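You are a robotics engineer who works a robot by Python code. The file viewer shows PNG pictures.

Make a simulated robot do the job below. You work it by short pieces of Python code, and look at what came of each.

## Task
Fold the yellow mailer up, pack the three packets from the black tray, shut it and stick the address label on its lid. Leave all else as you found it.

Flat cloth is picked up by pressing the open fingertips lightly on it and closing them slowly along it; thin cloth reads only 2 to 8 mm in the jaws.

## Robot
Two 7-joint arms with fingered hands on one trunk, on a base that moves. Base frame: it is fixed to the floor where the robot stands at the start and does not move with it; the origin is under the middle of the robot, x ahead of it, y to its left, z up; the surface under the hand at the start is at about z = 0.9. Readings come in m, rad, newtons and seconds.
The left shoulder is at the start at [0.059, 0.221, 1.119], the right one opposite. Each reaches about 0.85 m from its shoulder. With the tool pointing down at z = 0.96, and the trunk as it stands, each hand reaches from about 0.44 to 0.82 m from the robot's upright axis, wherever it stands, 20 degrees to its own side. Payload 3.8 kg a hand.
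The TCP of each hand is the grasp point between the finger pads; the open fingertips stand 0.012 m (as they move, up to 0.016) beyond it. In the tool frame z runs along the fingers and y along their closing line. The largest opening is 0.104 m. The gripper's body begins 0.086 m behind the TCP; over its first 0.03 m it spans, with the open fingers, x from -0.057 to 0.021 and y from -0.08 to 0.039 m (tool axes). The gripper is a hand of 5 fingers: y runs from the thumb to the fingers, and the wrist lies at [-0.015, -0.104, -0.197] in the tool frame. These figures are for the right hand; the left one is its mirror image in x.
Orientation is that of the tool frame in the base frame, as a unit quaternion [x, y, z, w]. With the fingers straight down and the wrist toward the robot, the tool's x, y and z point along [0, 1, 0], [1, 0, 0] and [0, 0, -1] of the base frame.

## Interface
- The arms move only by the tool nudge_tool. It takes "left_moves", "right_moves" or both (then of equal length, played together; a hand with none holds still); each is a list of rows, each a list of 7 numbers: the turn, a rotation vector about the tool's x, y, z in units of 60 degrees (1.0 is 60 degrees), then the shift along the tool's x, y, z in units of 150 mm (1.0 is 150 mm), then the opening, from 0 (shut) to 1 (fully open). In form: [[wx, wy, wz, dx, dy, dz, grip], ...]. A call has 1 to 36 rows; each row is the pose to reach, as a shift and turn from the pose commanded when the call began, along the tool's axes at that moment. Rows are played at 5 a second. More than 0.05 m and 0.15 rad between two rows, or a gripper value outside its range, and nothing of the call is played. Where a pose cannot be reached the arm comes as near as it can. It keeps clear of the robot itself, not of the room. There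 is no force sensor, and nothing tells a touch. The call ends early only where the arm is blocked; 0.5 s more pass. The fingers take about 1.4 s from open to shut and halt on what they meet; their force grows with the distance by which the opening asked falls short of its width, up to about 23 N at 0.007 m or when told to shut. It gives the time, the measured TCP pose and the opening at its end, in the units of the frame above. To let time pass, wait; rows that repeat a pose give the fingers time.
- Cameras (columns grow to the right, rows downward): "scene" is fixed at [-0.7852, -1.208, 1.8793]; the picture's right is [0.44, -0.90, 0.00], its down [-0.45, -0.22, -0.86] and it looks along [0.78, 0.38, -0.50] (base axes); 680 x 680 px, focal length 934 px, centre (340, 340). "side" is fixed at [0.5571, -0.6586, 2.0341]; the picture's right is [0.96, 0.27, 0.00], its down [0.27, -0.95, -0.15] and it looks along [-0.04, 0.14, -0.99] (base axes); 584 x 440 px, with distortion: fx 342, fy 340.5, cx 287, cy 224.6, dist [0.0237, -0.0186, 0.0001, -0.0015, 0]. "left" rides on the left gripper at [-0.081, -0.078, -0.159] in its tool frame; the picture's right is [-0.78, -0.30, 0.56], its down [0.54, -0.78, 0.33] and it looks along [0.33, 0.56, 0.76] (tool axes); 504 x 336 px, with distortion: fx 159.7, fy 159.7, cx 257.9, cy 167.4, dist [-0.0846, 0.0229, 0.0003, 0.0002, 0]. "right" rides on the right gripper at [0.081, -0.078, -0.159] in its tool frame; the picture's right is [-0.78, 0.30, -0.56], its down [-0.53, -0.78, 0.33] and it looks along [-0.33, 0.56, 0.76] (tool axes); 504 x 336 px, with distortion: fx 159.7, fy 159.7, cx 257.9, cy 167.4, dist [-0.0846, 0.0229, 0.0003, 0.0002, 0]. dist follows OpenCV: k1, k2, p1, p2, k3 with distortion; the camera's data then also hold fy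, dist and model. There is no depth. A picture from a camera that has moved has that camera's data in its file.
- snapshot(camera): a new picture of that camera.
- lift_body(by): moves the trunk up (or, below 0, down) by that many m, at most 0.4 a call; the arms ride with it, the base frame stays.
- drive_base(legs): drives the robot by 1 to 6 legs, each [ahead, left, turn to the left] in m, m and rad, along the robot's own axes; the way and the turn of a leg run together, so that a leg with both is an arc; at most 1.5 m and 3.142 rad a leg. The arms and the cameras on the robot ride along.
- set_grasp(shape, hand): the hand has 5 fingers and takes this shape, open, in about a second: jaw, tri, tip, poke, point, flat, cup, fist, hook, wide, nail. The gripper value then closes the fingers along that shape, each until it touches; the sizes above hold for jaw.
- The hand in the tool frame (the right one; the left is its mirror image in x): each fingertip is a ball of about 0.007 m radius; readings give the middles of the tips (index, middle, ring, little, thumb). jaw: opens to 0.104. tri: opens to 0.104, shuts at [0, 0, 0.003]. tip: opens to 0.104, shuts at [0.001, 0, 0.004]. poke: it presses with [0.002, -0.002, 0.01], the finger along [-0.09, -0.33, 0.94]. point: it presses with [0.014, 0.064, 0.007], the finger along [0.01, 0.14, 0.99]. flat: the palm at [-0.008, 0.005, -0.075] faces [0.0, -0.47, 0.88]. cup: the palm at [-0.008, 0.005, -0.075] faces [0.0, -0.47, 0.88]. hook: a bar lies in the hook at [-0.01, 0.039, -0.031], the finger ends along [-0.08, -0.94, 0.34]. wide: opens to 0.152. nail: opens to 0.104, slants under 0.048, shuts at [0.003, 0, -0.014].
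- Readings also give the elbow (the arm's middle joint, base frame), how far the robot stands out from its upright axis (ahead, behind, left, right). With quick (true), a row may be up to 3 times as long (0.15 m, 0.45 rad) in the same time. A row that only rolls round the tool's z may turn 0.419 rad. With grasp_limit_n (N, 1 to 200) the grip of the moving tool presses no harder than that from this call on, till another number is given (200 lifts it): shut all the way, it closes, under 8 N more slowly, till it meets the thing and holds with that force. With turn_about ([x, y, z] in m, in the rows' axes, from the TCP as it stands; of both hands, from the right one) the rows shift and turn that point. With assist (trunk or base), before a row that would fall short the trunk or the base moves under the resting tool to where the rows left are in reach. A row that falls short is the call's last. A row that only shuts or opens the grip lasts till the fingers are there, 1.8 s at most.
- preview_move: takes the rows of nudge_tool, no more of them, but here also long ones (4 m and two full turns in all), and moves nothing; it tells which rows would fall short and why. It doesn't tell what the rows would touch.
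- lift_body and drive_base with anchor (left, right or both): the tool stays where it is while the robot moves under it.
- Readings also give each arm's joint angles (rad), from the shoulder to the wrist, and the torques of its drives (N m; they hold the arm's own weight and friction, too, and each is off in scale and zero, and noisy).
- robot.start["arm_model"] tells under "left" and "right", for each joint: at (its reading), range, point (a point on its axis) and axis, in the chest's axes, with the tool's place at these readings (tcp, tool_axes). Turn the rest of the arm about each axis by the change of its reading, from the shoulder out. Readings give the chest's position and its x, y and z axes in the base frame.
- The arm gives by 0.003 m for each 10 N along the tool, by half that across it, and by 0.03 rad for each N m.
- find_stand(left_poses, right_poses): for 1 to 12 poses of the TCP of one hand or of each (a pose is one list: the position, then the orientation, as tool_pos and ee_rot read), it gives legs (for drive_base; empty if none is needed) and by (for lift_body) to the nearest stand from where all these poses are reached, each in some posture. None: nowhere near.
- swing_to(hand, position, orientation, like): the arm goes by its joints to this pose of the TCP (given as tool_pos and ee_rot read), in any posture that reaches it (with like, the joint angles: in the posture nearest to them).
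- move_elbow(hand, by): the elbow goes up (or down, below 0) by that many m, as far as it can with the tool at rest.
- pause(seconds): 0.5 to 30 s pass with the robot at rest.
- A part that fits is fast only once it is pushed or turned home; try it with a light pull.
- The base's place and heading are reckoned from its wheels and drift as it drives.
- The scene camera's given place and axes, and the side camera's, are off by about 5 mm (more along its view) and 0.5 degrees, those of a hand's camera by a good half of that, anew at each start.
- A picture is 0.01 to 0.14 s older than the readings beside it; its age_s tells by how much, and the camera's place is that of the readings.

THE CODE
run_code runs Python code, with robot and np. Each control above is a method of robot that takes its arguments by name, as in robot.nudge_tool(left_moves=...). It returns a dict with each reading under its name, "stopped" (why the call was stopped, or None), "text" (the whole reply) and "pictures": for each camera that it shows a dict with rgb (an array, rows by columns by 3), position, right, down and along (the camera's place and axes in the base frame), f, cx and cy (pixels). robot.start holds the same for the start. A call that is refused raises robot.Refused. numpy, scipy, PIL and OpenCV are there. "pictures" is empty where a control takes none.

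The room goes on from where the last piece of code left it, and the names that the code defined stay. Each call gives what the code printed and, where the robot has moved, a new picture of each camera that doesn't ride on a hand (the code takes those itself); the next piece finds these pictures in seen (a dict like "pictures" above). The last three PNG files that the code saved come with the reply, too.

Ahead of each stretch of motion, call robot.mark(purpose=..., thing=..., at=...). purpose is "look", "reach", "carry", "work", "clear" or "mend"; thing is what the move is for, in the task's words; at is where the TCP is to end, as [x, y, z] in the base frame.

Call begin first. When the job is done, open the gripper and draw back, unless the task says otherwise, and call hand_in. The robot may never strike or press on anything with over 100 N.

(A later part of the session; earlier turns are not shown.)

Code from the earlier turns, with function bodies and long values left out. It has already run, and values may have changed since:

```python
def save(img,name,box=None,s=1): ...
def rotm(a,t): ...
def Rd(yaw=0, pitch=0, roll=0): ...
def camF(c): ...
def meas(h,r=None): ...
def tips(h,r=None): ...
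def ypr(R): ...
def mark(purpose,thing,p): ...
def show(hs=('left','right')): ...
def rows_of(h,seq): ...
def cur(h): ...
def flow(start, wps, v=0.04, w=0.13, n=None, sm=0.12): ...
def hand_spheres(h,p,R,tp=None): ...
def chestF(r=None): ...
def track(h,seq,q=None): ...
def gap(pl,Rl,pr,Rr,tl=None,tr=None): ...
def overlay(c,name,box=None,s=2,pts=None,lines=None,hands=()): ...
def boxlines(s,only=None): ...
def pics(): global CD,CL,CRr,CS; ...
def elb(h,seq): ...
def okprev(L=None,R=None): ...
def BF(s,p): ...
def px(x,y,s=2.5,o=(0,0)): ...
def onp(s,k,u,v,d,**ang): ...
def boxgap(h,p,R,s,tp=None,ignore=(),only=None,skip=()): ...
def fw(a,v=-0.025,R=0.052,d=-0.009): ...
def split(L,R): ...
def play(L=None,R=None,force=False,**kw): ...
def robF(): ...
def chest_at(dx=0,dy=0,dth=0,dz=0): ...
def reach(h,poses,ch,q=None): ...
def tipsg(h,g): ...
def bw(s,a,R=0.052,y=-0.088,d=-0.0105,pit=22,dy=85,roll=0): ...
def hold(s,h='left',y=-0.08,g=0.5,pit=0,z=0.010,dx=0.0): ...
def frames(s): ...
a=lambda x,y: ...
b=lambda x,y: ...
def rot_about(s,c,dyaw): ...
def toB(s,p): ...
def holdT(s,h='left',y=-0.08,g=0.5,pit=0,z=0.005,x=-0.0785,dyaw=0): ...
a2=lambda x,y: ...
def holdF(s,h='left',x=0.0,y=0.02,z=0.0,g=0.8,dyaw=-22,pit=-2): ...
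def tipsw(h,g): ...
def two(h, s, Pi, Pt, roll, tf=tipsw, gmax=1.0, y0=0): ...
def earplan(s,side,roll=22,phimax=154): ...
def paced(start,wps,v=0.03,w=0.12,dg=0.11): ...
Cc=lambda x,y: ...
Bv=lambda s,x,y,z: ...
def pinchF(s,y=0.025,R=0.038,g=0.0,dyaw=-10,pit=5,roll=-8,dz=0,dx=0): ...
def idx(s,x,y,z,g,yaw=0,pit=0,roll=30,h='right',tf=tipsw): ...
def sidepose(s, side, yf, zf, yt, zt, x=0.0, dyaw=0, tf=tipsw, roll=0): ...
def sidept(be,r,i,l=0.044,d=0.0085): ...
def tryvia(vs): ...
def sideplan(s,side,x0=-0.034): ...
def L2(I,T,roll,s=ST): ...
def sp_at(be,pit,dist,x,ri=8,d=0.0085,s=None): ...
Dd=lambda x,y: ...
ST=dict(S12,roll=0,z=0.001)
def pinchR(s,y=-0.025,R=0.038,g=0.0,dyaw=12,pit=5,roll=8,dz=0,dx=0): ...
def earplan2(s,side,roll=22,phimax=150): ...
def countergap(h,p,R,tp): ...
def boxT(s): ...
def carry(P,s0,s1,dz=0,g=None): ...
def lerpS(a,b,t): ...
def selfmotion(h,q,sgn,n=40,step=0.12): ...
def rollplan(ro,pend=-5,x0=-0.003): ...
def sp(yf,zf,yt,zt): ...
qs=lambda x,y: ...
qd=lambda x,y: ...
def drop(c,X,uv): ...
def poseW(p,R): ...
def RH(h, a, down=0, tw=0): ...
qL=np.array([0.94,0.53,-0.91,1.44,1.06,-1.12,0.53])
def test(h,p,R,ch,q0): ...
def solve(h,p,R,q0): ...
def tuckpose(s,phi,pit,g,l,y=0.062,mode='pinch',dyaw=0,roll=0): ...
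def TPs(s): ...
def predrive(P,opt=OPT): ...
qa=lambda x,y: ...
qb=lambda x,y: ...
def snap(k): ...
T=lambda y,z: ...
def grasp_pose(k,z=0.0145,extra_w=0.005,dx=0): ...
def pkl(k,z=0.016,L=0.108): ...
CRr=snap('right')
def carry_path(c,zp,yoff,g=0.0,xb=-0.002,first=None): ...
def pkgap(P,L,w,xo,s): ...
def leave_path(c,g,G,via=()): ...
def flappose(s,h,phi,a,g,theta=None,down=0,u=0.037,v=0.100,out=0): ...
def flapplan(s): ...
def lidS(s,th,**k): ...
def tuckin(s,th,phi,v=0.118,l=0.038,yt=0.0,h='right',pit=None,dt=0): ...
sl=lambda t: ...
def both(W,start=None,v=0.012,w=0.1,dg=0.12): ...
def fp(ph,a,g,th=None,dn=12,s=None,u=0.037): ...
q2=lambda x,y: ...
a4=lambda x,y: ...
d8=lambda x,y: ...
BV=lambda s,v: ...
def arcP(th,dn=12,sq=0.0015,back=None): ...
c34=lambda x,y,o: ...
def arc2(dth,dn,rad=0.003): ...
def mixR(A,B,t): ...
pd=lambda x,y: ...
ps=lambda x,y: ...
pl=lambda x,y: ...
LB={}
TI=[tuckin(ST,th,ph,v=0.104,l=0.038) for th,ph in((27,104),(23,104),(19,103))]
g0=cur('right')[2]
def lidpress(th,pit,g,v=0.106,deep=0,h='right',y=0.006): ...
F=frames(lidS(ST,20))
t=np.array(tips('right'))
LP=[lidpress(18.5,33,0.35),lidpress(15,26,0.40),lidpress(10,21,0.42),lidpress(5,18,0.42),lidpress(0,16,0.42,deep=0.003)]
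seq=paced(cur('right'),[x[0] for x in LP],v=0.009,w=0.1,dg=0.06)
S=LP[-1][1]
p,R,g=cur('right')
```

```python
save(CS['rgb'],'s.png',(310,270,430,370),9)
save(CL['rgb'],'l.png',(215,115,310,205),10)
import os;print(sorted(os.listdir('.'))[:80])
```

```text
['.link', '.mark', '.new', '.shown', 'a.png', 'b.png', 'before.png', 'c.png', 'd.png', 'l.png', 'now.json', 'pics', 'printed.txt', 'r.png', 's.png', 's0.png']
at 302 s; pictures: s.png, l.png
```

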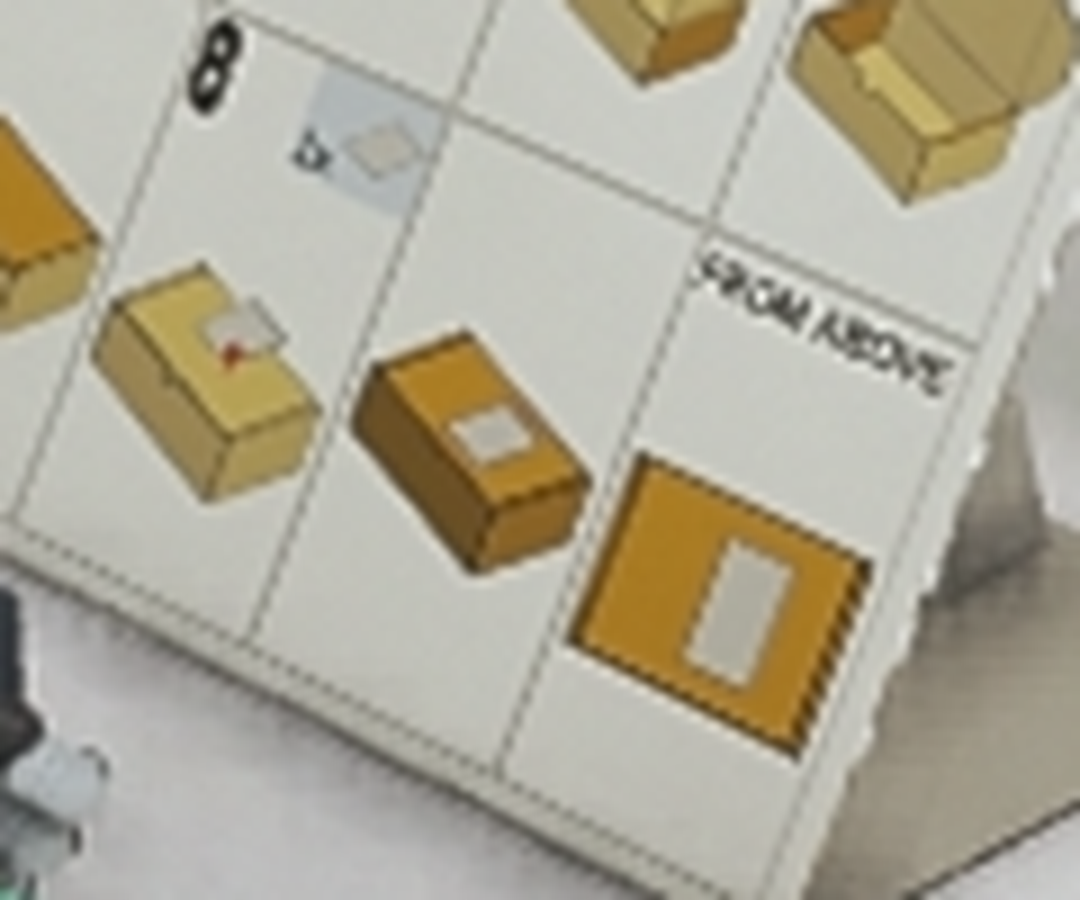

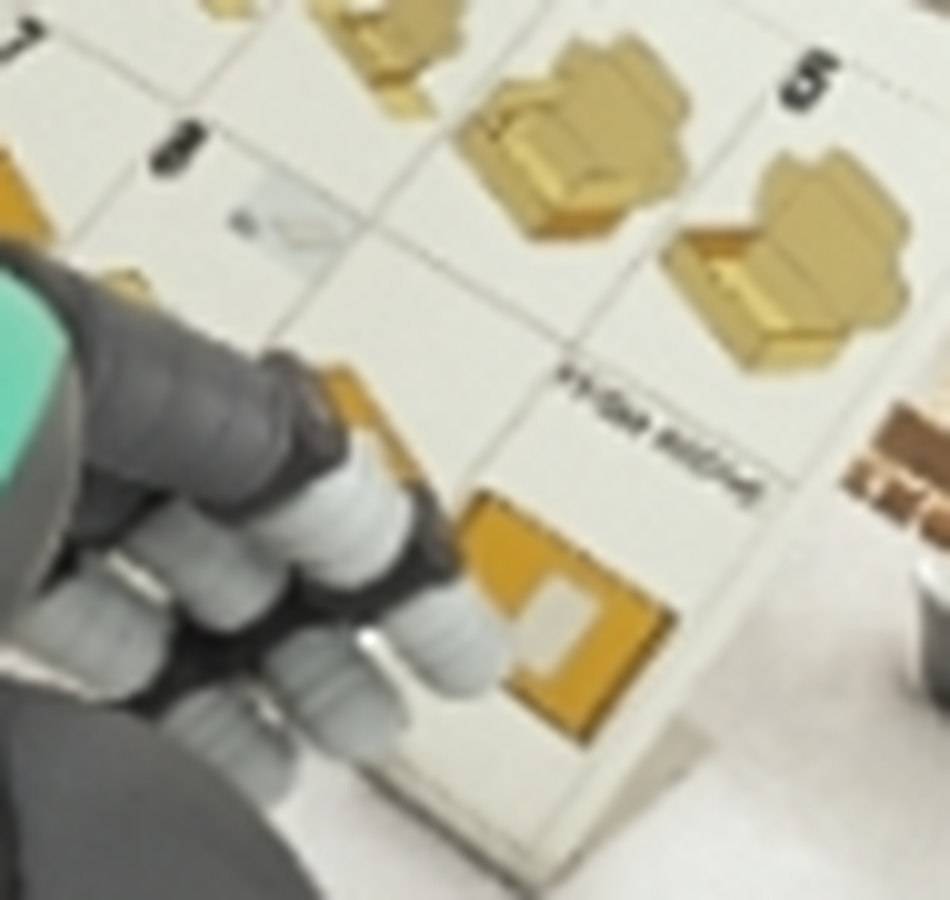

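```python
import cv2
Hh=cv2.getPerspectiveTransform(np.float32([(640,452),(873,563),(798,758),(568,640)]),np.float32([(0.07,0.109),(0.07,-0.109),(-0.07,-0.109),(-0.07,0.109)]))
q=cv2.perspectiveTransform(np.float32([[(733,538),(793,567),(745,690),(686,660)]]),Hh)[0];print(q.round(4),q.mean(0).round(4))
ST.update(lidS(ST,-1,tuck=90))
LYAW=2.5;Lf=(LB['FL']+LB['FR'])/2;print(Lf)
ex=rotm([0,0,1],np.radians(LYAW))@[1,0,0]
Rg=Rd(LYAW,74,0);Pp=Lf+ex*0.013;Pp[2]=0.0745
pG=Pp-Rg@np.array([0.002,0,0.0035])
pre=(pG-ex*0.035+[0,0,0.002],Rg,0.2)
seqL=flow(cur('left'),[(np.array([-0.185,0.28,0.11]),mixR(cur('left')[1],Rg,0.7),0.2),pre],v=0.035,w=0.12,sm=0.1);print(len(seqL))
def dispgap(h,p,R,tp):
    C,rr=hand_spheres(h,p,R,tp);Rz=rotm([0,0,1],np.radians(LYAW));c=(C-np.array([-0.074,0.383,0]))@Rz
    out=[]
    for lo,hi in(((-0.052,-0.06,0),(0.053,0.06,0.075)),((-0.06,-0.052,0.069),(-0.05,0.052,0.074))):
        out.append((np.linalg.norm(np.maximum(np.maximum(np.array(lo)-c,c-np.array(hi)),0),axis=1)-rr).min())
    return round(float(min(out)),4)
for (p,R,g),(q_,e,J) in zip(seqL+[(pG,Rg,0.2)],track('left',seqL+[(pG,Rg,0.2)])):
    print(p.round(3),dispgap('left',p,R,tipsw('left',g)),countergap('left',p,R,tipsw('left',g)),q_.round(2),round(e,4),J[3].round(2))
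print(okprev(seqL+[(pG,Rg,0.2)],None))
```

```text
[[ 0.0442  0.0073]
 [ 0.0442 -0.0486]
 [-0.0452 -0.048 ]
 [-0.0452  0.0075]] [-0.0005 -0.0205]
[-0.1587  0.3769  0.0745]
12
[-0.133  0.159  0.124] 0.1024 (0.0935, 34) [-0.17  0.73 -0.66  2.32 -1.13 -1.07  2.56] 0.0 [-0.6   0.35  0.13]
[-0.139  0.173  0.123] 0.0943 (0.0953, 34) [-0.2   0.79 -0.64  2.32 -1.18 -1.07  2.57] 0.0 [-0.6   0.37  0.14]
[-0.146  0.191  0.121] 0.0853 (0.0979, 34) [-0.24  0.88 -0.62  2.32 -1.24 -1.07  2.59] 0.0 [-0.61  0.39  0.16]
[-0.154  0.209  0.119] 0.0779 (0.0938, 38) [-0.28  0.96 -0.59  2.31 -1.3  -1.09  2.6 ] 0.0 [-0.61  0.4   0.18]
[-0.162  0.227  0.116] 0.0707 (0.0886, 37) [-0.32  1.05 -0.57  2.3  -1.36 -1.11  2.62] 0.0 [-0.61  0.42  0.2 ]
[-0.17   0.244  0.114] 0.0638 (0.0837, 37) [-0.36  1.13 -0.55  2.28 -1.42 -1.14  2.64] 0.0 [-0.61  0.43  0.22]
[-0.177  0.262  0.112] 0.0602 (0.0791, 37) [-0.41  1.21 -0.52  2.26 -1.48 -1.18  2.65] 0.0 [-0.61  0.44  0.24]
[-0.183  0.283  0.108] 0.0569 (0.0727, 37) [-0.45  1.29 -0.51  2.21 -1.53 -1.23  2.66] 0.0 [-0.61  0.45  0.26]
[-0.185  0.311  0.099] 0.0524 (0.0622, 37) [-0.47  1.35 -0.5   2.13 -1.58 -1.26  2.7 ] 0.0 [-0.6   0.46  0.28]
[-0.184  0.341  0.089] 0.0454 (0.05, 37) [-0.47  1.38 -0.49  2.03 -1.64 -1.28  2.73] 0.0 [-0.6   0.46  0.28]
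[-0.184  0.365  0.08 ] 0.0404 (0.0407, 37) [-0.47  1.39 -0.5   1.94 -1.7  -1.29  2.76] 0.0 [-0.6   0.46  0.29]
[-0.184  0.374  0.077] 0.0388 (0.0375, 37) [-0.46  1.39 -0.5   1.91 -1.72 -1.29  2.77] 0.0002 [-0.6   0.46  0.29]
[-0.149  0.375  0.075] 0.0147 (0.0355, 37) [-0.34  1.27 -0.49  1.84 -1.77 -1.14  2.78] 0.0 [-0.6   0.45  0.25]
True
at 302 s; pictures: scene, side
```

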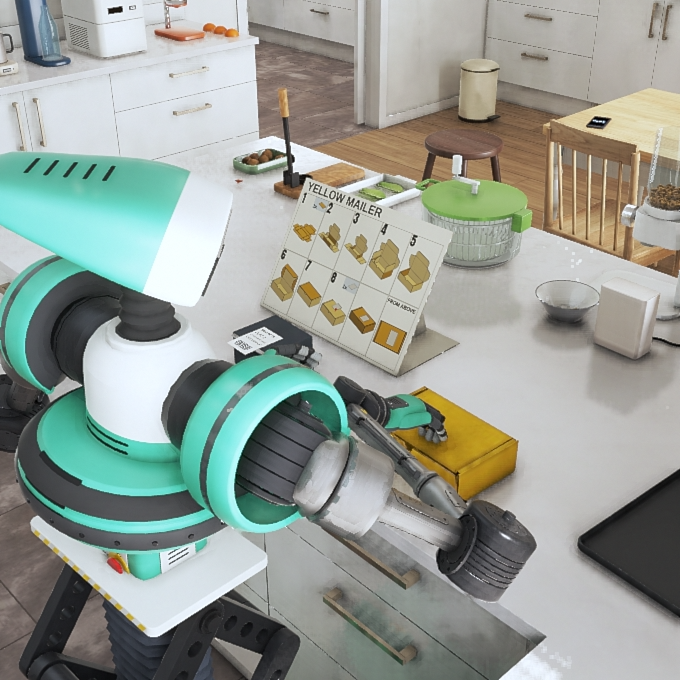

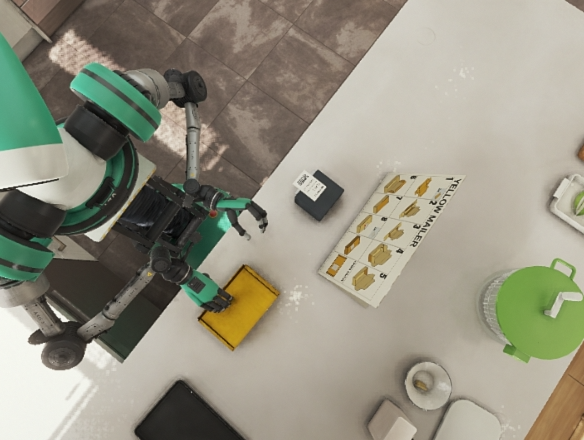

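```python
def layP(pit,z,yaw=0,xe=-0.031):
    R=Rd(ST['yaw']+yaw,pit,0);return(BF(ST,(xe,-0.0205,z))-R@np.array([0.002,0,0.0035]),R,0.0)
tl=tipsw('left',0);tr=tipsw('right',0)
for pit,z in((45,0.084),(50,0.086),(55,0.09),(60,0.095)):
    P=layP(pit,z);print(pit,z,boxgap('left',P[0],P[1],ST,tl),reach('left',[(pG,Rg,0),(pG+[0,0,0.06],Rd(LYAW,50),0),(np.array([-0.1,0.15,0.15]),Rd(3,50),0),P],chestF())[-3:])
P=layP(48,0.086)
for yw,pit,rl in((45,10,0),(60,15,0),(75,20,0),(90,25,0),(60,30,0),(30,0,25),(60,10,-15)):
    R=Rd(ST['yaw']+yw,pit,rl);p=BF(ST,(0.033,-0.0205,0.073))-R@tr[0]
    print(yw,pit,rl,gap(P[0],P[1],p,R,tl,tr),gap(P[0],P[1],p,R,tipsw('left',0.15),tr),reach('right',[(p,R,0)],chestF()),[toB(ST,p+R@t).round(3).tolist() for t in tr])
```

```text
45 0.084 (0.0063, 40, 'lid') ['ok  q4 2.25 q5 -1.03 q6 -1.14 q7 2.81 el [-0.51  0.45  0.47]', 'ok  q4 2.41 q5 -0.36 q6 -1.54 q7 2.29 el [-0.36  0.39  0.42]', 'BAD0.143 q4 2.28 q5 -0.01 q6 -1.11 q7 2.19 el [-0.33  0.36  0.44]']
50 0.086 (0.0077, 40, 'lid') ['ok  q4 2.25 q5 -1.03 q6 -1.14 q7 2.81 el [-0.51  0.45  0.47]', 'ok  q4 2.41 q5 -0.36 q6 -1.54 q7 2.29 el [-0.36  0.39  0.42]', 'BAD0.149 q4 2.29 q5 -0.10 q6 -1.15 q7 2.22 el [-0.33  0.36  0.44]']
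55 0.09 (0.0111, 40, 'lid') ['ok  q4 2.25 q5 -1.03 q6 -1.14 q7 2.81 el [-0.51  0.45  0.47]', 'ok  q4 2.41 q5 -0.36 q6 -1.54 q7 2.29 el [-0.36  0.39  0.42]', 'BAD0.155 q4 2.30 q5 -0.18 q6 -1.19 q7 2.24 el [-0.33  0.36  0.44]']
60 0.095 (0.0156, 40, 'lid') ['ok  q4 2.25 q5 -1.03 q6 -1.14 q7 2.81 el [-0.51  0.45  0.47]', 'ok  q4 2.41 q5 -0.36 q6 -1.54 q7 2.29 el [-0.36  0.39  0.42]', 'BAD0.160 q4 2.31 q5 -0.26 q6 -1.23 q7 2.25 el [-0.33  0.36  0.43]']
45 10 0 (0.0204, (13, 10)) (0.0153, (13, 10)) ['ok  q4 1.77 q5 1.12 q6 -0.71 q7 0.23 el [-0.27 -0.44  0.28]'] [[0.033, -0.02, 0.073], [0.045, -0.033, 0.072], [0.057, -0.045, 0.076], [0.063, -0.061, 0.094], [0.027, -0.036, 0.071]]
60 15 0 (0.0338, (15, 37)) (0.0276, (16, 37)) ['ok  q4 1.65 q5 1.68 q6 -0.56 q7 -0.42 el [-0.27 -0.44  0.29]'] [[0.033, -0.02, 0.073], [0.048, -0.029, 0.072], [0.063, -0.039, 0.076], [0.071, -0.054, 0.093], [0.032, -0.037, 0.07]]
75 20 0 (0.044, (16, 38)) (0.0377, (22, 14)) ['ok  q4 1.45 q5 2.17 q6 -0.72 q7 -1.08 el [-0.26 -0.43  0.28]'] [[0.033, -0.02, 0.073], [0.05, -0.025, 0.072], [0.066, -0.03, 0.076], [0.078, -0.044, 0.092], [0.036, -0.036, 0.069]]
90 25 0 (0.0428, (21, 13)) (0.0352, (22, 14)) ['ok  q4 1.16 q5 2.38 q6 -1.05 q7 -1.46 el [-0.24 -0.4   0.27]'] [[0.033, -0.02, 0.073], [0.05, -0.02, 0.072], [0.068, -0.022, 0.076], [0.083, -0.033, 0.091], [0.04, -0.035, 0.068]]
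60 30 0 (0.0343, (16, 37)) (0.0289, (16, 37)) ['ok  q4 1.67 q5 0.96 q6 0.32 q7 0.63 el [-0.25 -0.43  0.39]'] [[0.033, -0.02, 0.073], [0.048, -0.029, 0.072], [0.062, -0.039, 0.076], [0.069, -0.058, 0.09], [0.032, -0.036, 0.066]]
30 0 25 (0.0326, (16, 38)) (0.0255, (16, 38)) ['ok  q4 1.58 q5 1.46 q6 -0.86 q7 0.29 el [-0.27 -0.43  0.25]'] [[0.033, -0.02, 0.073], [0.041, -0.034, 0.065], [0.049, -0.049, 0.061], [0.057, -0.069, 0.072], [0.023, -0.034, 0.071]]
60 10 -15 (0.0163, (13, 10)) (0.0115, (13, 10)) ['ok  q4 1.80 q5 1.12 q6 -0.62 q7 -0.06 el [-0.27 -0.44  0.3 ]'] [[0.033, -0.02, 0.073], [0.048, -0.029, 0.077], [0.061, -0.037, 0.085], [0.066, -0.048, 0.106], [0.032, -0.037, 0.073]]
at 302 s; pictures: none, as the robot has not moved
```

```python
def prev(h,poses):
    r=robot.preview_move(**{h+'_moves':rows_of(h,poses)});t=r['text'];print(t.split('\nleft fingertips')[0].split('\nright fingertips')[0][:700]);return r
route=seqL[1::2]+[(pG,Rg,0),(pG+[0.005,0,0.03],Rd(LYAW,62),0),(pG+[0.02,0,0.06],Rd(LYAW,50),0),(np.array([-0.11,0.3,0.15]),Rd(3,48),0),(np.array([-0.08,0.15,0.15]),Rd(3,48),0),(np.array([-0.06,0.0,0.15]),Rd(3,48),0),layP(48,0.14),layP(48,0.086)]
r=prev('left',route);print([k for k in r])
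print(np.round([[j['range'][0],j['range'][1]] for j in robot.start['arm_model']['left']['joints']],2) if 'joints' in robot.start['arm_model']['left'] else robot.start['arm_model']['left'])
P=layP(48,0.086);print(solve('left',P[0],P[1],qL) if True else '')
print(reach('left',[P],chestF()))
```

```text
left hand would fall short: row 12, 13, 14 (row 12: the arm would meet the other arm; short by 0.005 m and 0.0 rad; the last pose is in reach with the trunk moved by 0.05 m; with assist the robot looks for a place from which the rows are in reach)
['stopped', 'text', 'left hand would fall short', 'left fingertips at the last pose, as now bent (base frame)', 'pictures']
{'at': [1.96908, 0.06318, -0.98663, 1.43902, 1.02922, -2.0101, 1.12609], 'range': [[-1.15192, 2.96706], [-0.40143, 2.56563], [-2.56563, 2.56563], [0.03491, 2.51327], [-2.86234, 2.86234], [-2.00713, 2.00713], [-3.00197, 3.00197]], 'point': [[0.0397, 0.1522, 0.0002], [0.0397, 0.2213, 0.0002], [0.1203, 0.2268, 0.0341], [0.3034, 0.2151, 0.1289], [0.3265, 0.1344, 0.1986], [0.3169, -0.0478, 0.3269], [0.357, -0.0477, 0.2893]], 'axis': [[0.0, -1.0, 0.0001], [-0.388, 0.0001, 0.9216], [-0.9198, -0.0631, -0.3872], [0.3557, -0.5505, -0.7552], [0.0432, 0.8169, -0.5752], [-0.6167, -0.4311, -0.6587], [-0.7298, -0.0006, 0.6837]], 'slides': [False, False, False, False, False, False, False], 'tcp': [0.4536, -0.0627, 0.1504], 'tool_axes': [[-0.0011, 1.0, -0.0003], [0.9852, 0.0012, 0.1714], [0.1714, -0.0001, -0.9852]]}
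(array([ 0.6378,  0.2422, -1.3422,  1.8283, -0.8047, -1.3271,  1.4027]), np.float64(3.321742601605425e-05), array([-0.387,  0.244,  0.12 ]))
['ok  q4 1.83 q5 -0.96 q6 -1.14 q7 1.24 el [-0.44  0.21  0.09]']
at 302 s; pictures: scene, side
```

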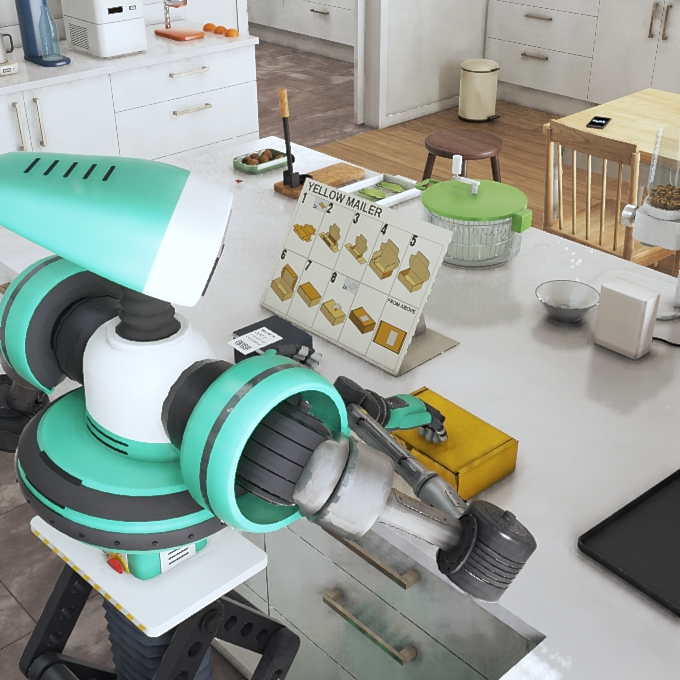

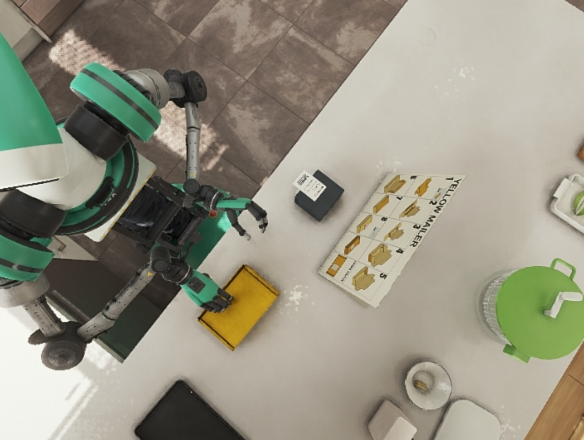

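```python
Rpin=Rd(ST['yaw']+52,8,-3);pin=BF(ST,(0.033,-0.0205,0.073))-Rpin@tr[0]
print([toB(ST,pin+Rpin@t).round(3).tolist() for t in tr])
wait=(pin+BV(ST,[0.012,-0.06,0.05]),Rpin,0.0)
p,R,g=cur('right')
seqR=flow(cur('right'),[(p+[0,0,0.045],mixR(R,Rpin,0.1),g),(p+[0.045,-0.03,0.075],mixR(R,Rpin,0.5),0.25),wait],v=0.03,w=0.12,sm=0.08,n=12)
print([boxgap('right',p_,R_,ST,tipsw('right',g_))[0] for p_,R_,g_ in seqR],elb('right',seqR))
mark('reach','address label',seqL[-1][0])
play(seqL,seqR);show(['left','right'])
pics();S=ST
overlay(CS,'s.png',(340,300,560,540),4,lines=boxlines(S));overlay(CL,'l.png',None,2,lines=[[LB['FL'],LB['FR'],LB['BR'],LB['BL'],LB['FL']]]);overlay(CRr,'r.png',None,2,lines=boxlines(S))
```

```text
[[0.033, -0.02, 0.073], [0.047, -0.031, 0.073], [0.06, -0.042, 0.078], [0.067, -0.056, 0.097], [0.029, -0.037, 0.072]]
[0.0001, 0.0215, 0.0325, 0.0329, 0.0392, 0.048, 0.0517, 0.0511, 0.0504, 0.0495, 0.0487, 0.0482] ('ikerr 0.0002', 'elbow', array([-0.283, -0.395,  0.196]), 'q4', np.float64(1.73), np.float64(2.28), 'q6', np.float64(-1.6))
left p [-0.1844  0.3733  0.0755] ypr [ 2.1 73.7 -0.4] w 0.0312 err [-0.4 -0.5 -2. ] [-0.41  0.31 -0.37]
   index [-0.1736  0.3682  0.0964] thumb [-0.1881  0.3733  0.0523] q [-0.45  1.39 -0.51  1.9  -1.72 -1.29  2.77] tau [4.54, 9.34, 4.58, 2.81, -0.3, -1.05, -0.08]
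right p [ 0.029  -0.1319  0.1278] ypr [54.7  8.1 -3. ] w 0.0 err [-0.2 -0.4  1.5] [ 0.05 -0.1  -0.12]
   index [ 0.0265 -0.1246  0.1244] thumb [ 0.0254 -0.139   0.1235] q [ 1.11  0.98 -1.08  1.74  1.39 -0.89 -0.18] tau [13.65, 3.07, 8.18, 1.62, -0.03, 0.93, 0.1]
t 304.8 stopped None
at 305 s; pictures: scene, side, s.png, l.png, r.png
```

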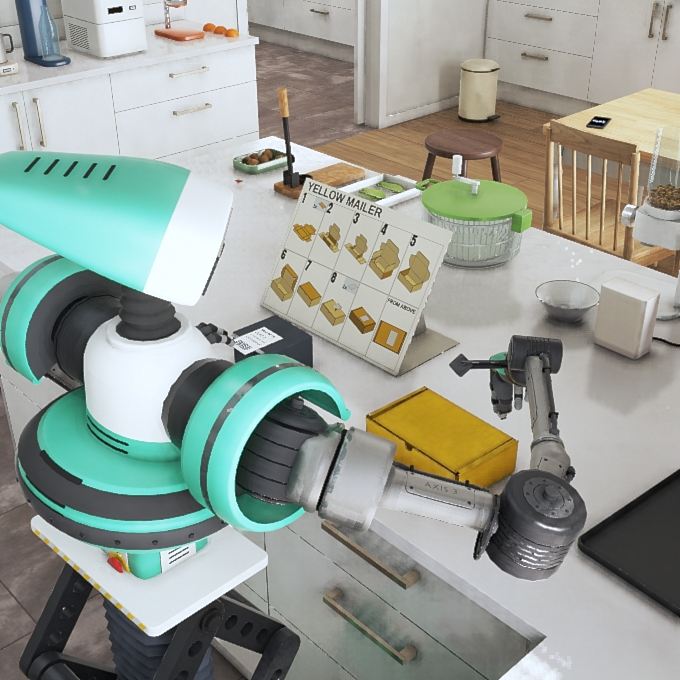

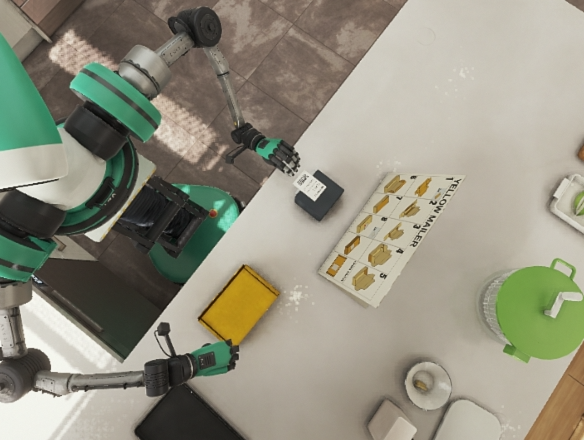

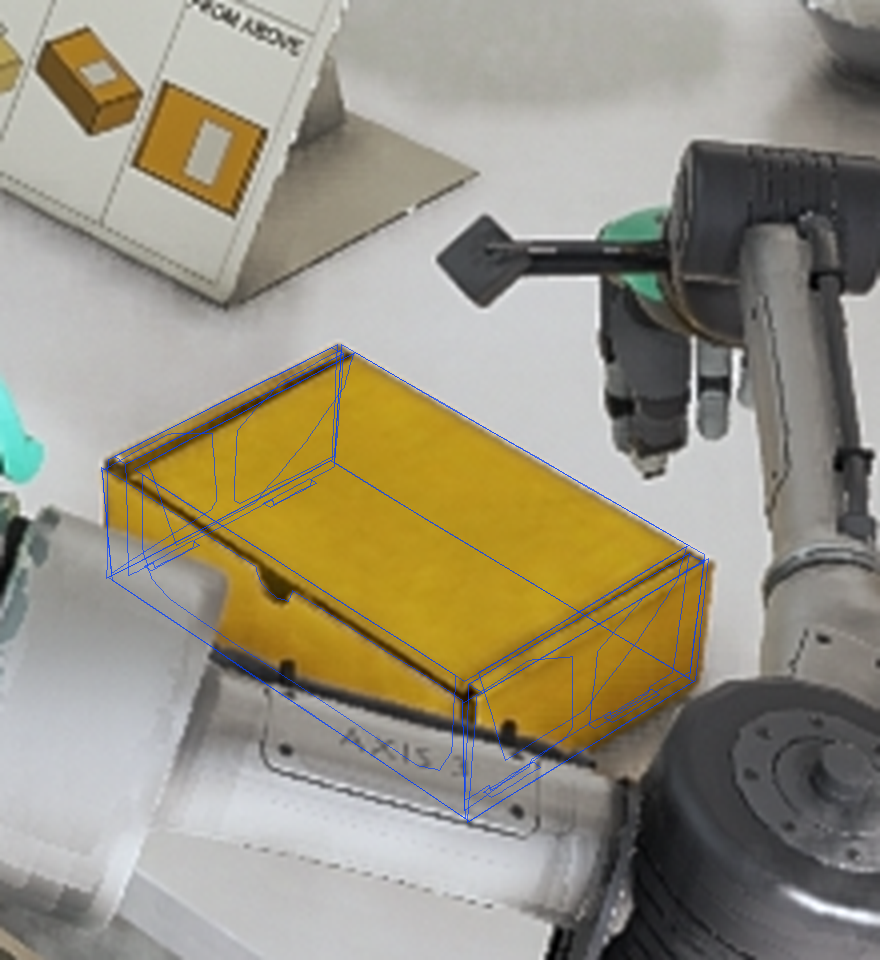

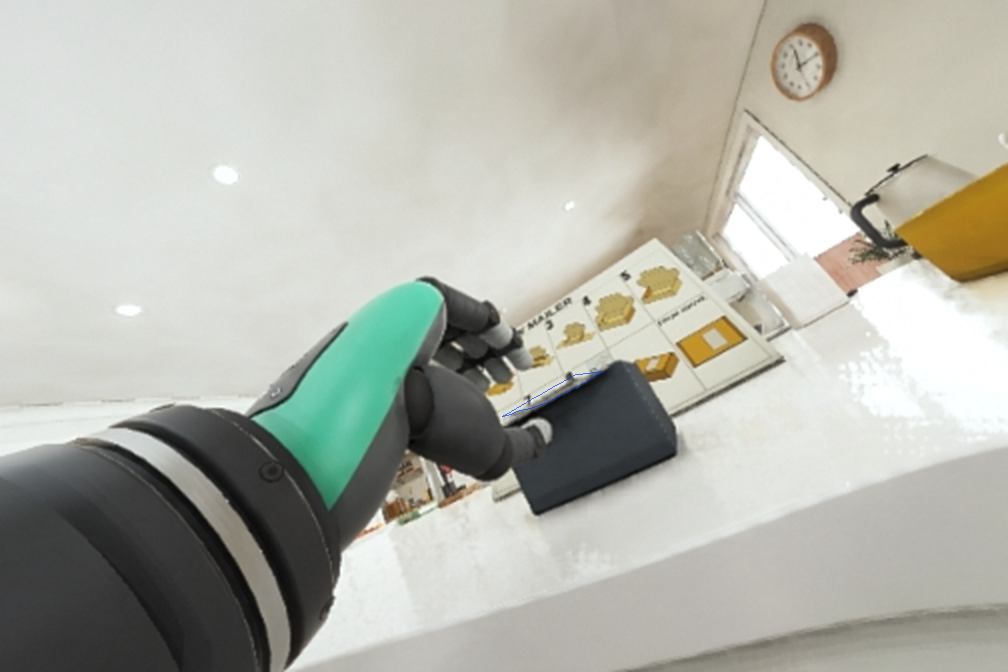

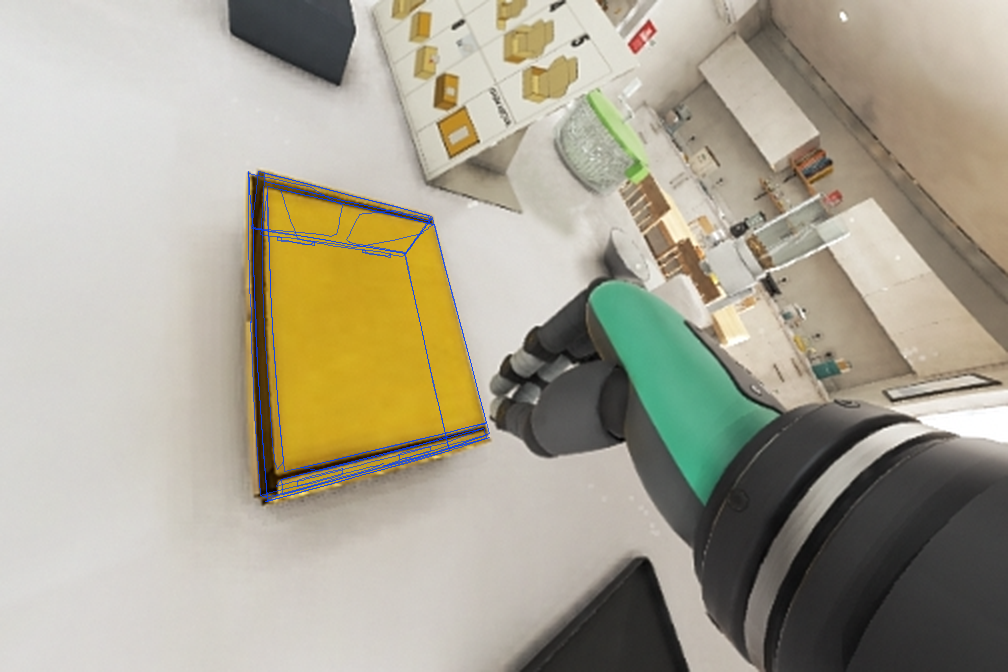

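```python
overlay(CL,'l.png',(225,160,345,240),8.5,lines=[[LB['FL'],LB['FR'],LB['BR'],LB['BL'],LB['FL']]],pts=tips('left'));save(CL['rgb'],'b.png',(225,160,345,240),8.5)
overlay(CD,'d.png',(265,140,345,220),11,lines=[[LB['FL'],LB['FR'],LB['BR'],LB['BL'],LB['FL']]],pts=tips('left')[:4])
print(camF(CL)['position'])
```

```text
[-0.3528  0.2869  0.0468]
at 305 s; pictures: l.png, b.png, d.png
```

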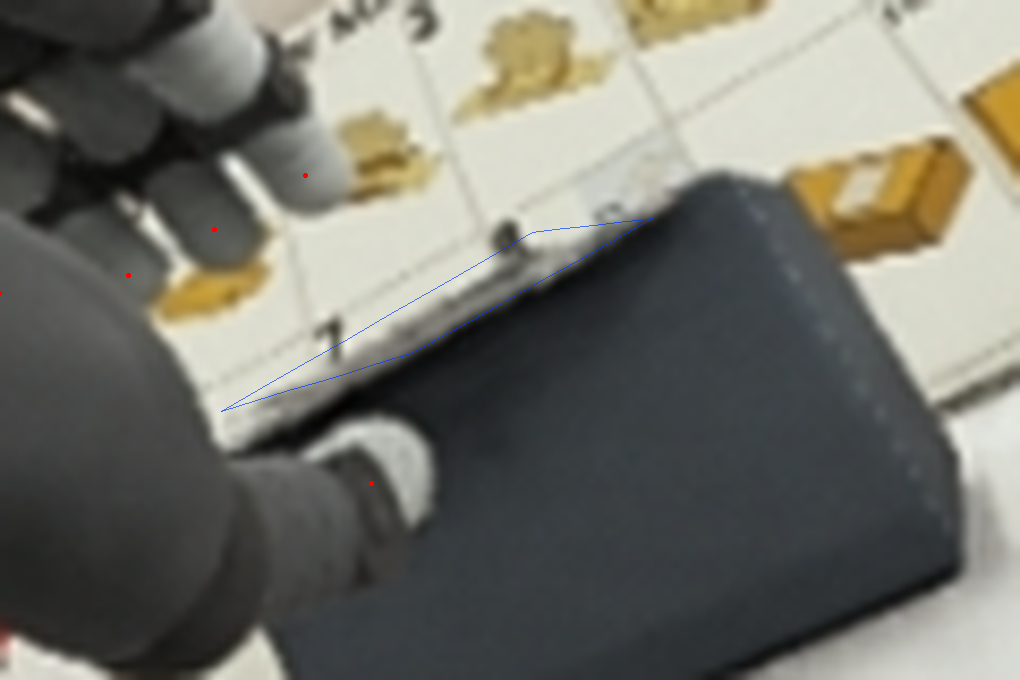

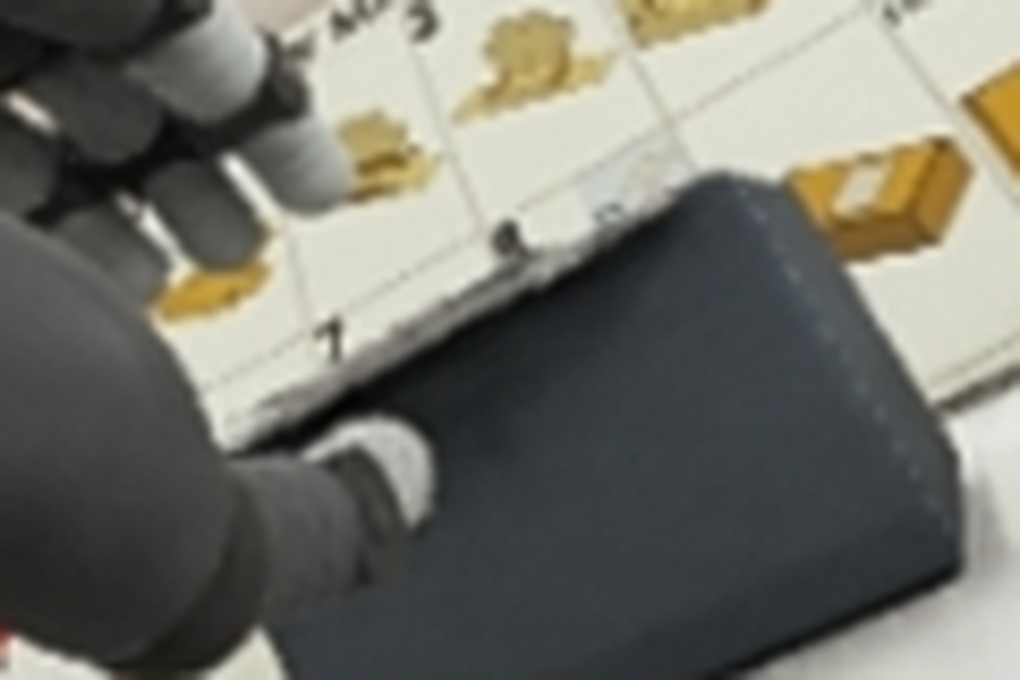

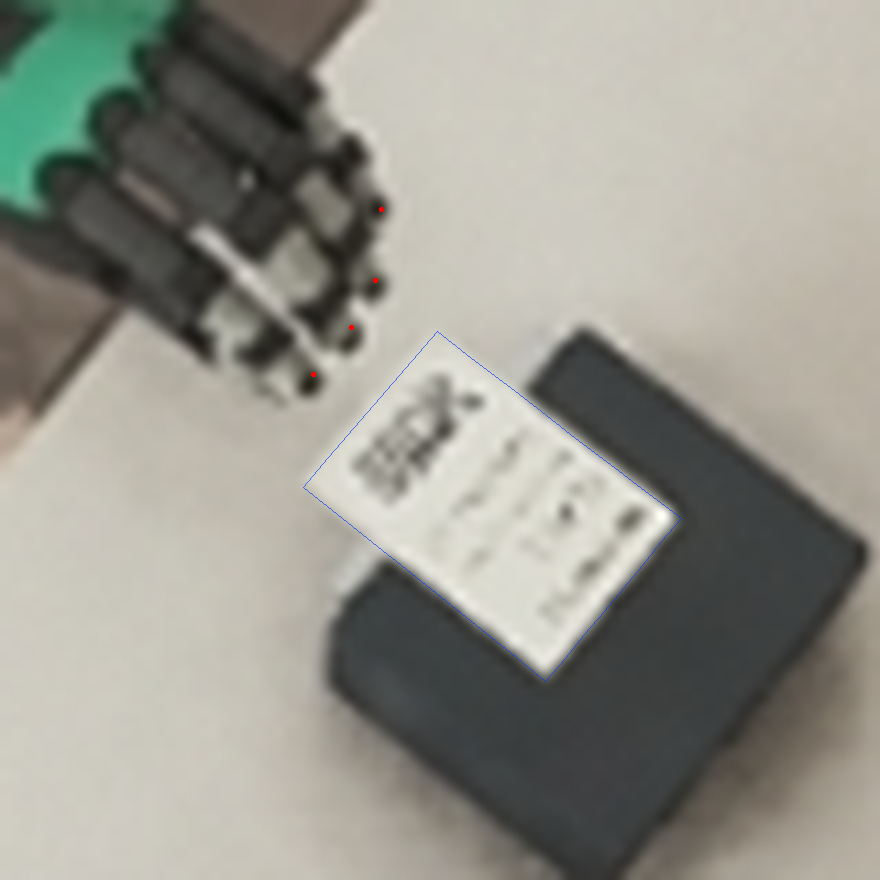

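```python
G0=(pG+[0.0005,0.001,0.001],Rg,0.13)
seq=flow(cur('left'),[G0],v=0.015,sm=0.15);print(len(seq))
mark('reach','address label',G0[0])
play(seq+[(G0[0],Rg,0.0)],None,grasp_limit_n=12);show(['left'])
pics()
overlay(CL,'l.png',(205,140,345,240),7,pts=tips('left'));save(CD['rgb'],'d.png',(275,150,355,230),11);save(CS['rgb'],'s.png',(205,300,320,375),8)
```

```text
3
left p [-0.1475  0.3743  0.0748] ypr [ 2.3 73.7 -0.1] w 0.0 err [ 1.  -2.  -1.7] [-0.12  0.25 -0.16]
   index [-0.1423  0.3695  0.0782] thumb [-0.1466  0.3747  0.0689] q [-0.32  1.28 -0.51  1.83 -1.76 -1.14  2.79] tau [3.58, 8.87, 4.25, 2.89, -0.23, -0.59, 0.07]
t 307.5 stopped None
at 308 s; pictures: scene, side, l.png, d.png, s.png
```

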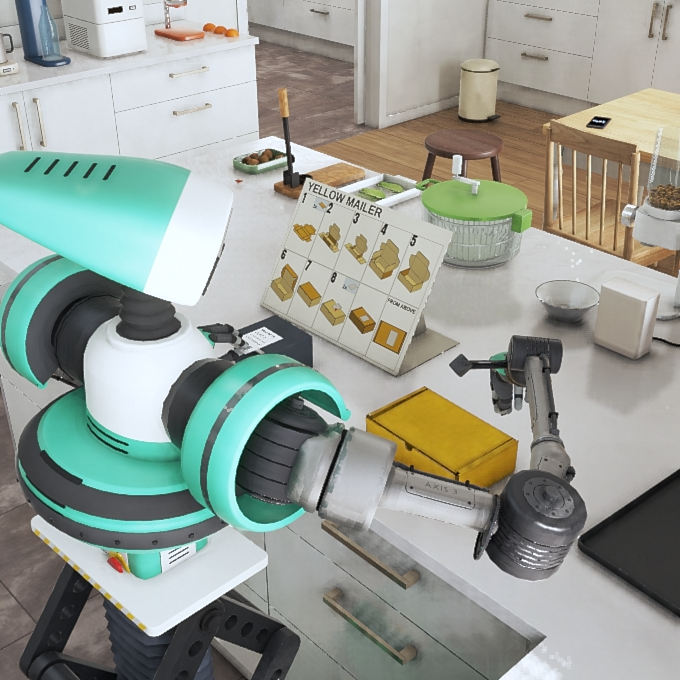

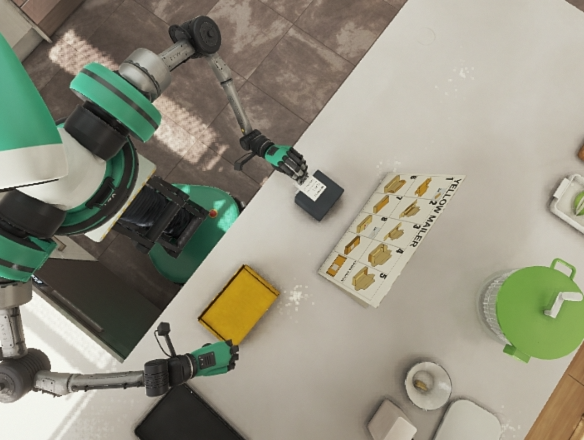

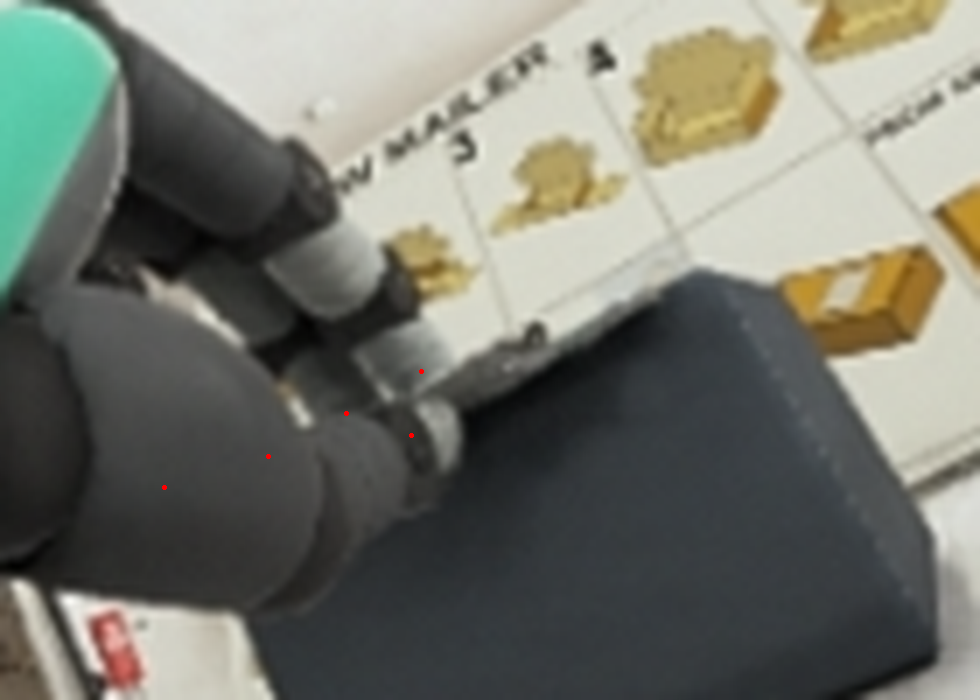

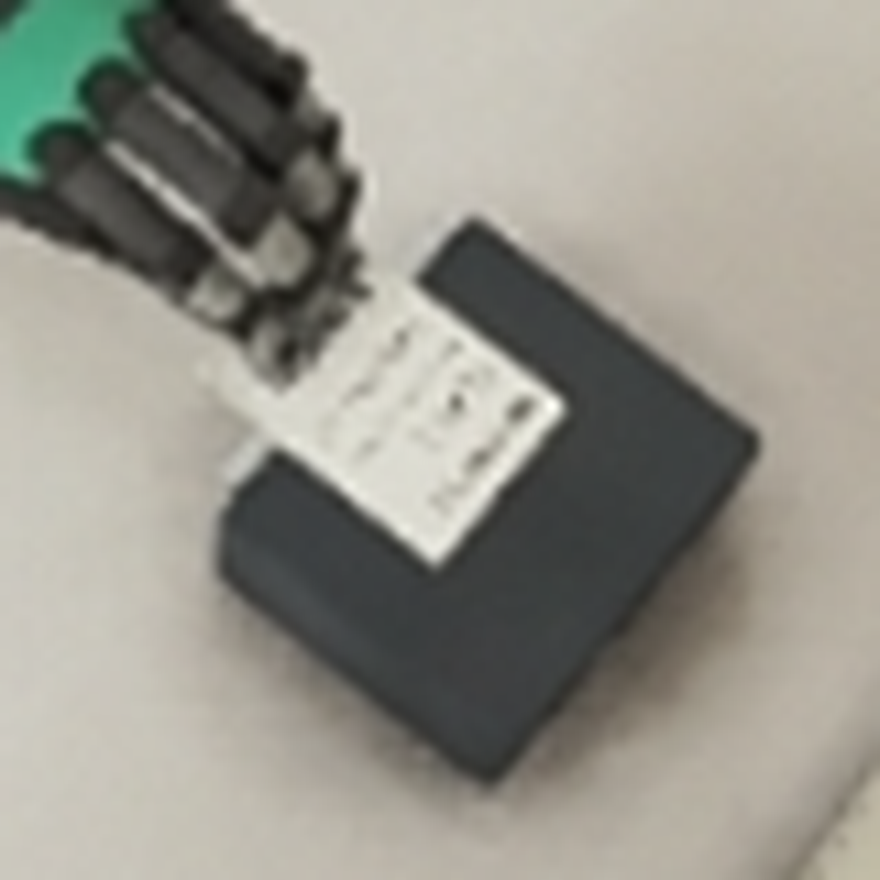

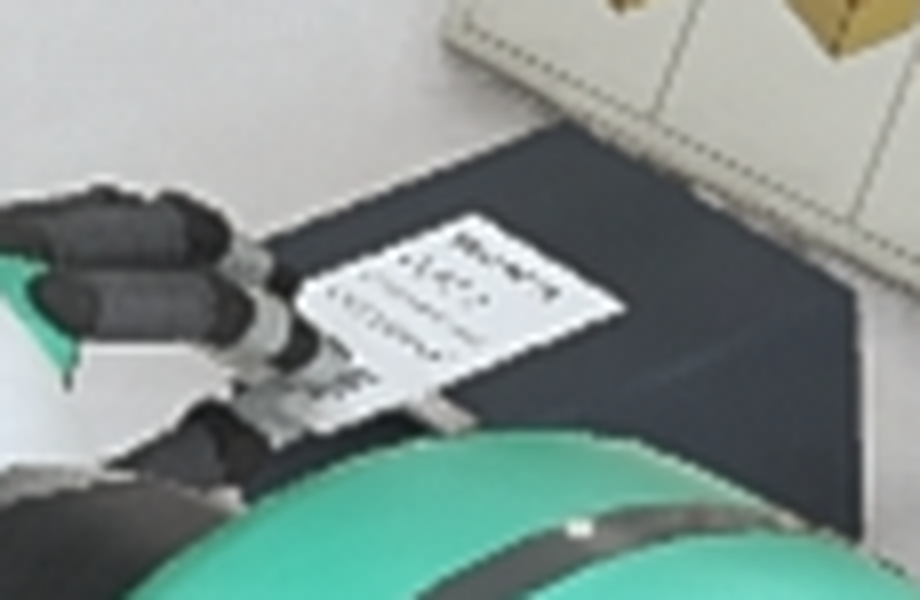

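```python
P0=G0[0]+Rg@np.array([0.002,0,0.0035])
def peel(dx,dz,pit):
    R=Rd(LYAW,pit,0);return(P0+ex*dx+[0,0,dz]-R@np.array([0.002,0,0.0035]),R,0.0)
seq=paced(cur('left'),[peel(0.001,0.012,67),peel(0.004,0.026,58),peel(0.008,0.04,51),peel(0.008,0.06,49)],v=0.008,w=0.09);print(len(seq))
mark('work','address label (peel it off the dispenser)',seq[-1][0])
play(seq,None);show(['left'])
pics()
overlay(CL,'l.png',(205,140,345,260),7,pts=tips('left'));save(CD['rgb'],'d.png',(275,150,355,230),11);save(CS['rgb'],'s.png',(205,285,320,375),8)
```

```text
9
left p [-0.1398  0.3761  0.1378] ypr [ 2.8 48.9 -0.4] w 0.0 err [ 0.  -0.6  0. ] [-0.41  0.1   0.33]
   index [-0.1331  0.3696  0.1395] thumb [-0.1423  0.3754  0.1323] q [-0.28  2.05 -0.56  2.24 -1.02 -1.04  2.77] tau [6.36, 9.32, 4.3, -0.11, -0.4, -1.27, -0.15]
t 309.7 stopped None
at 310 s; pictures: scene, side, l.png, d.png, s.png
```

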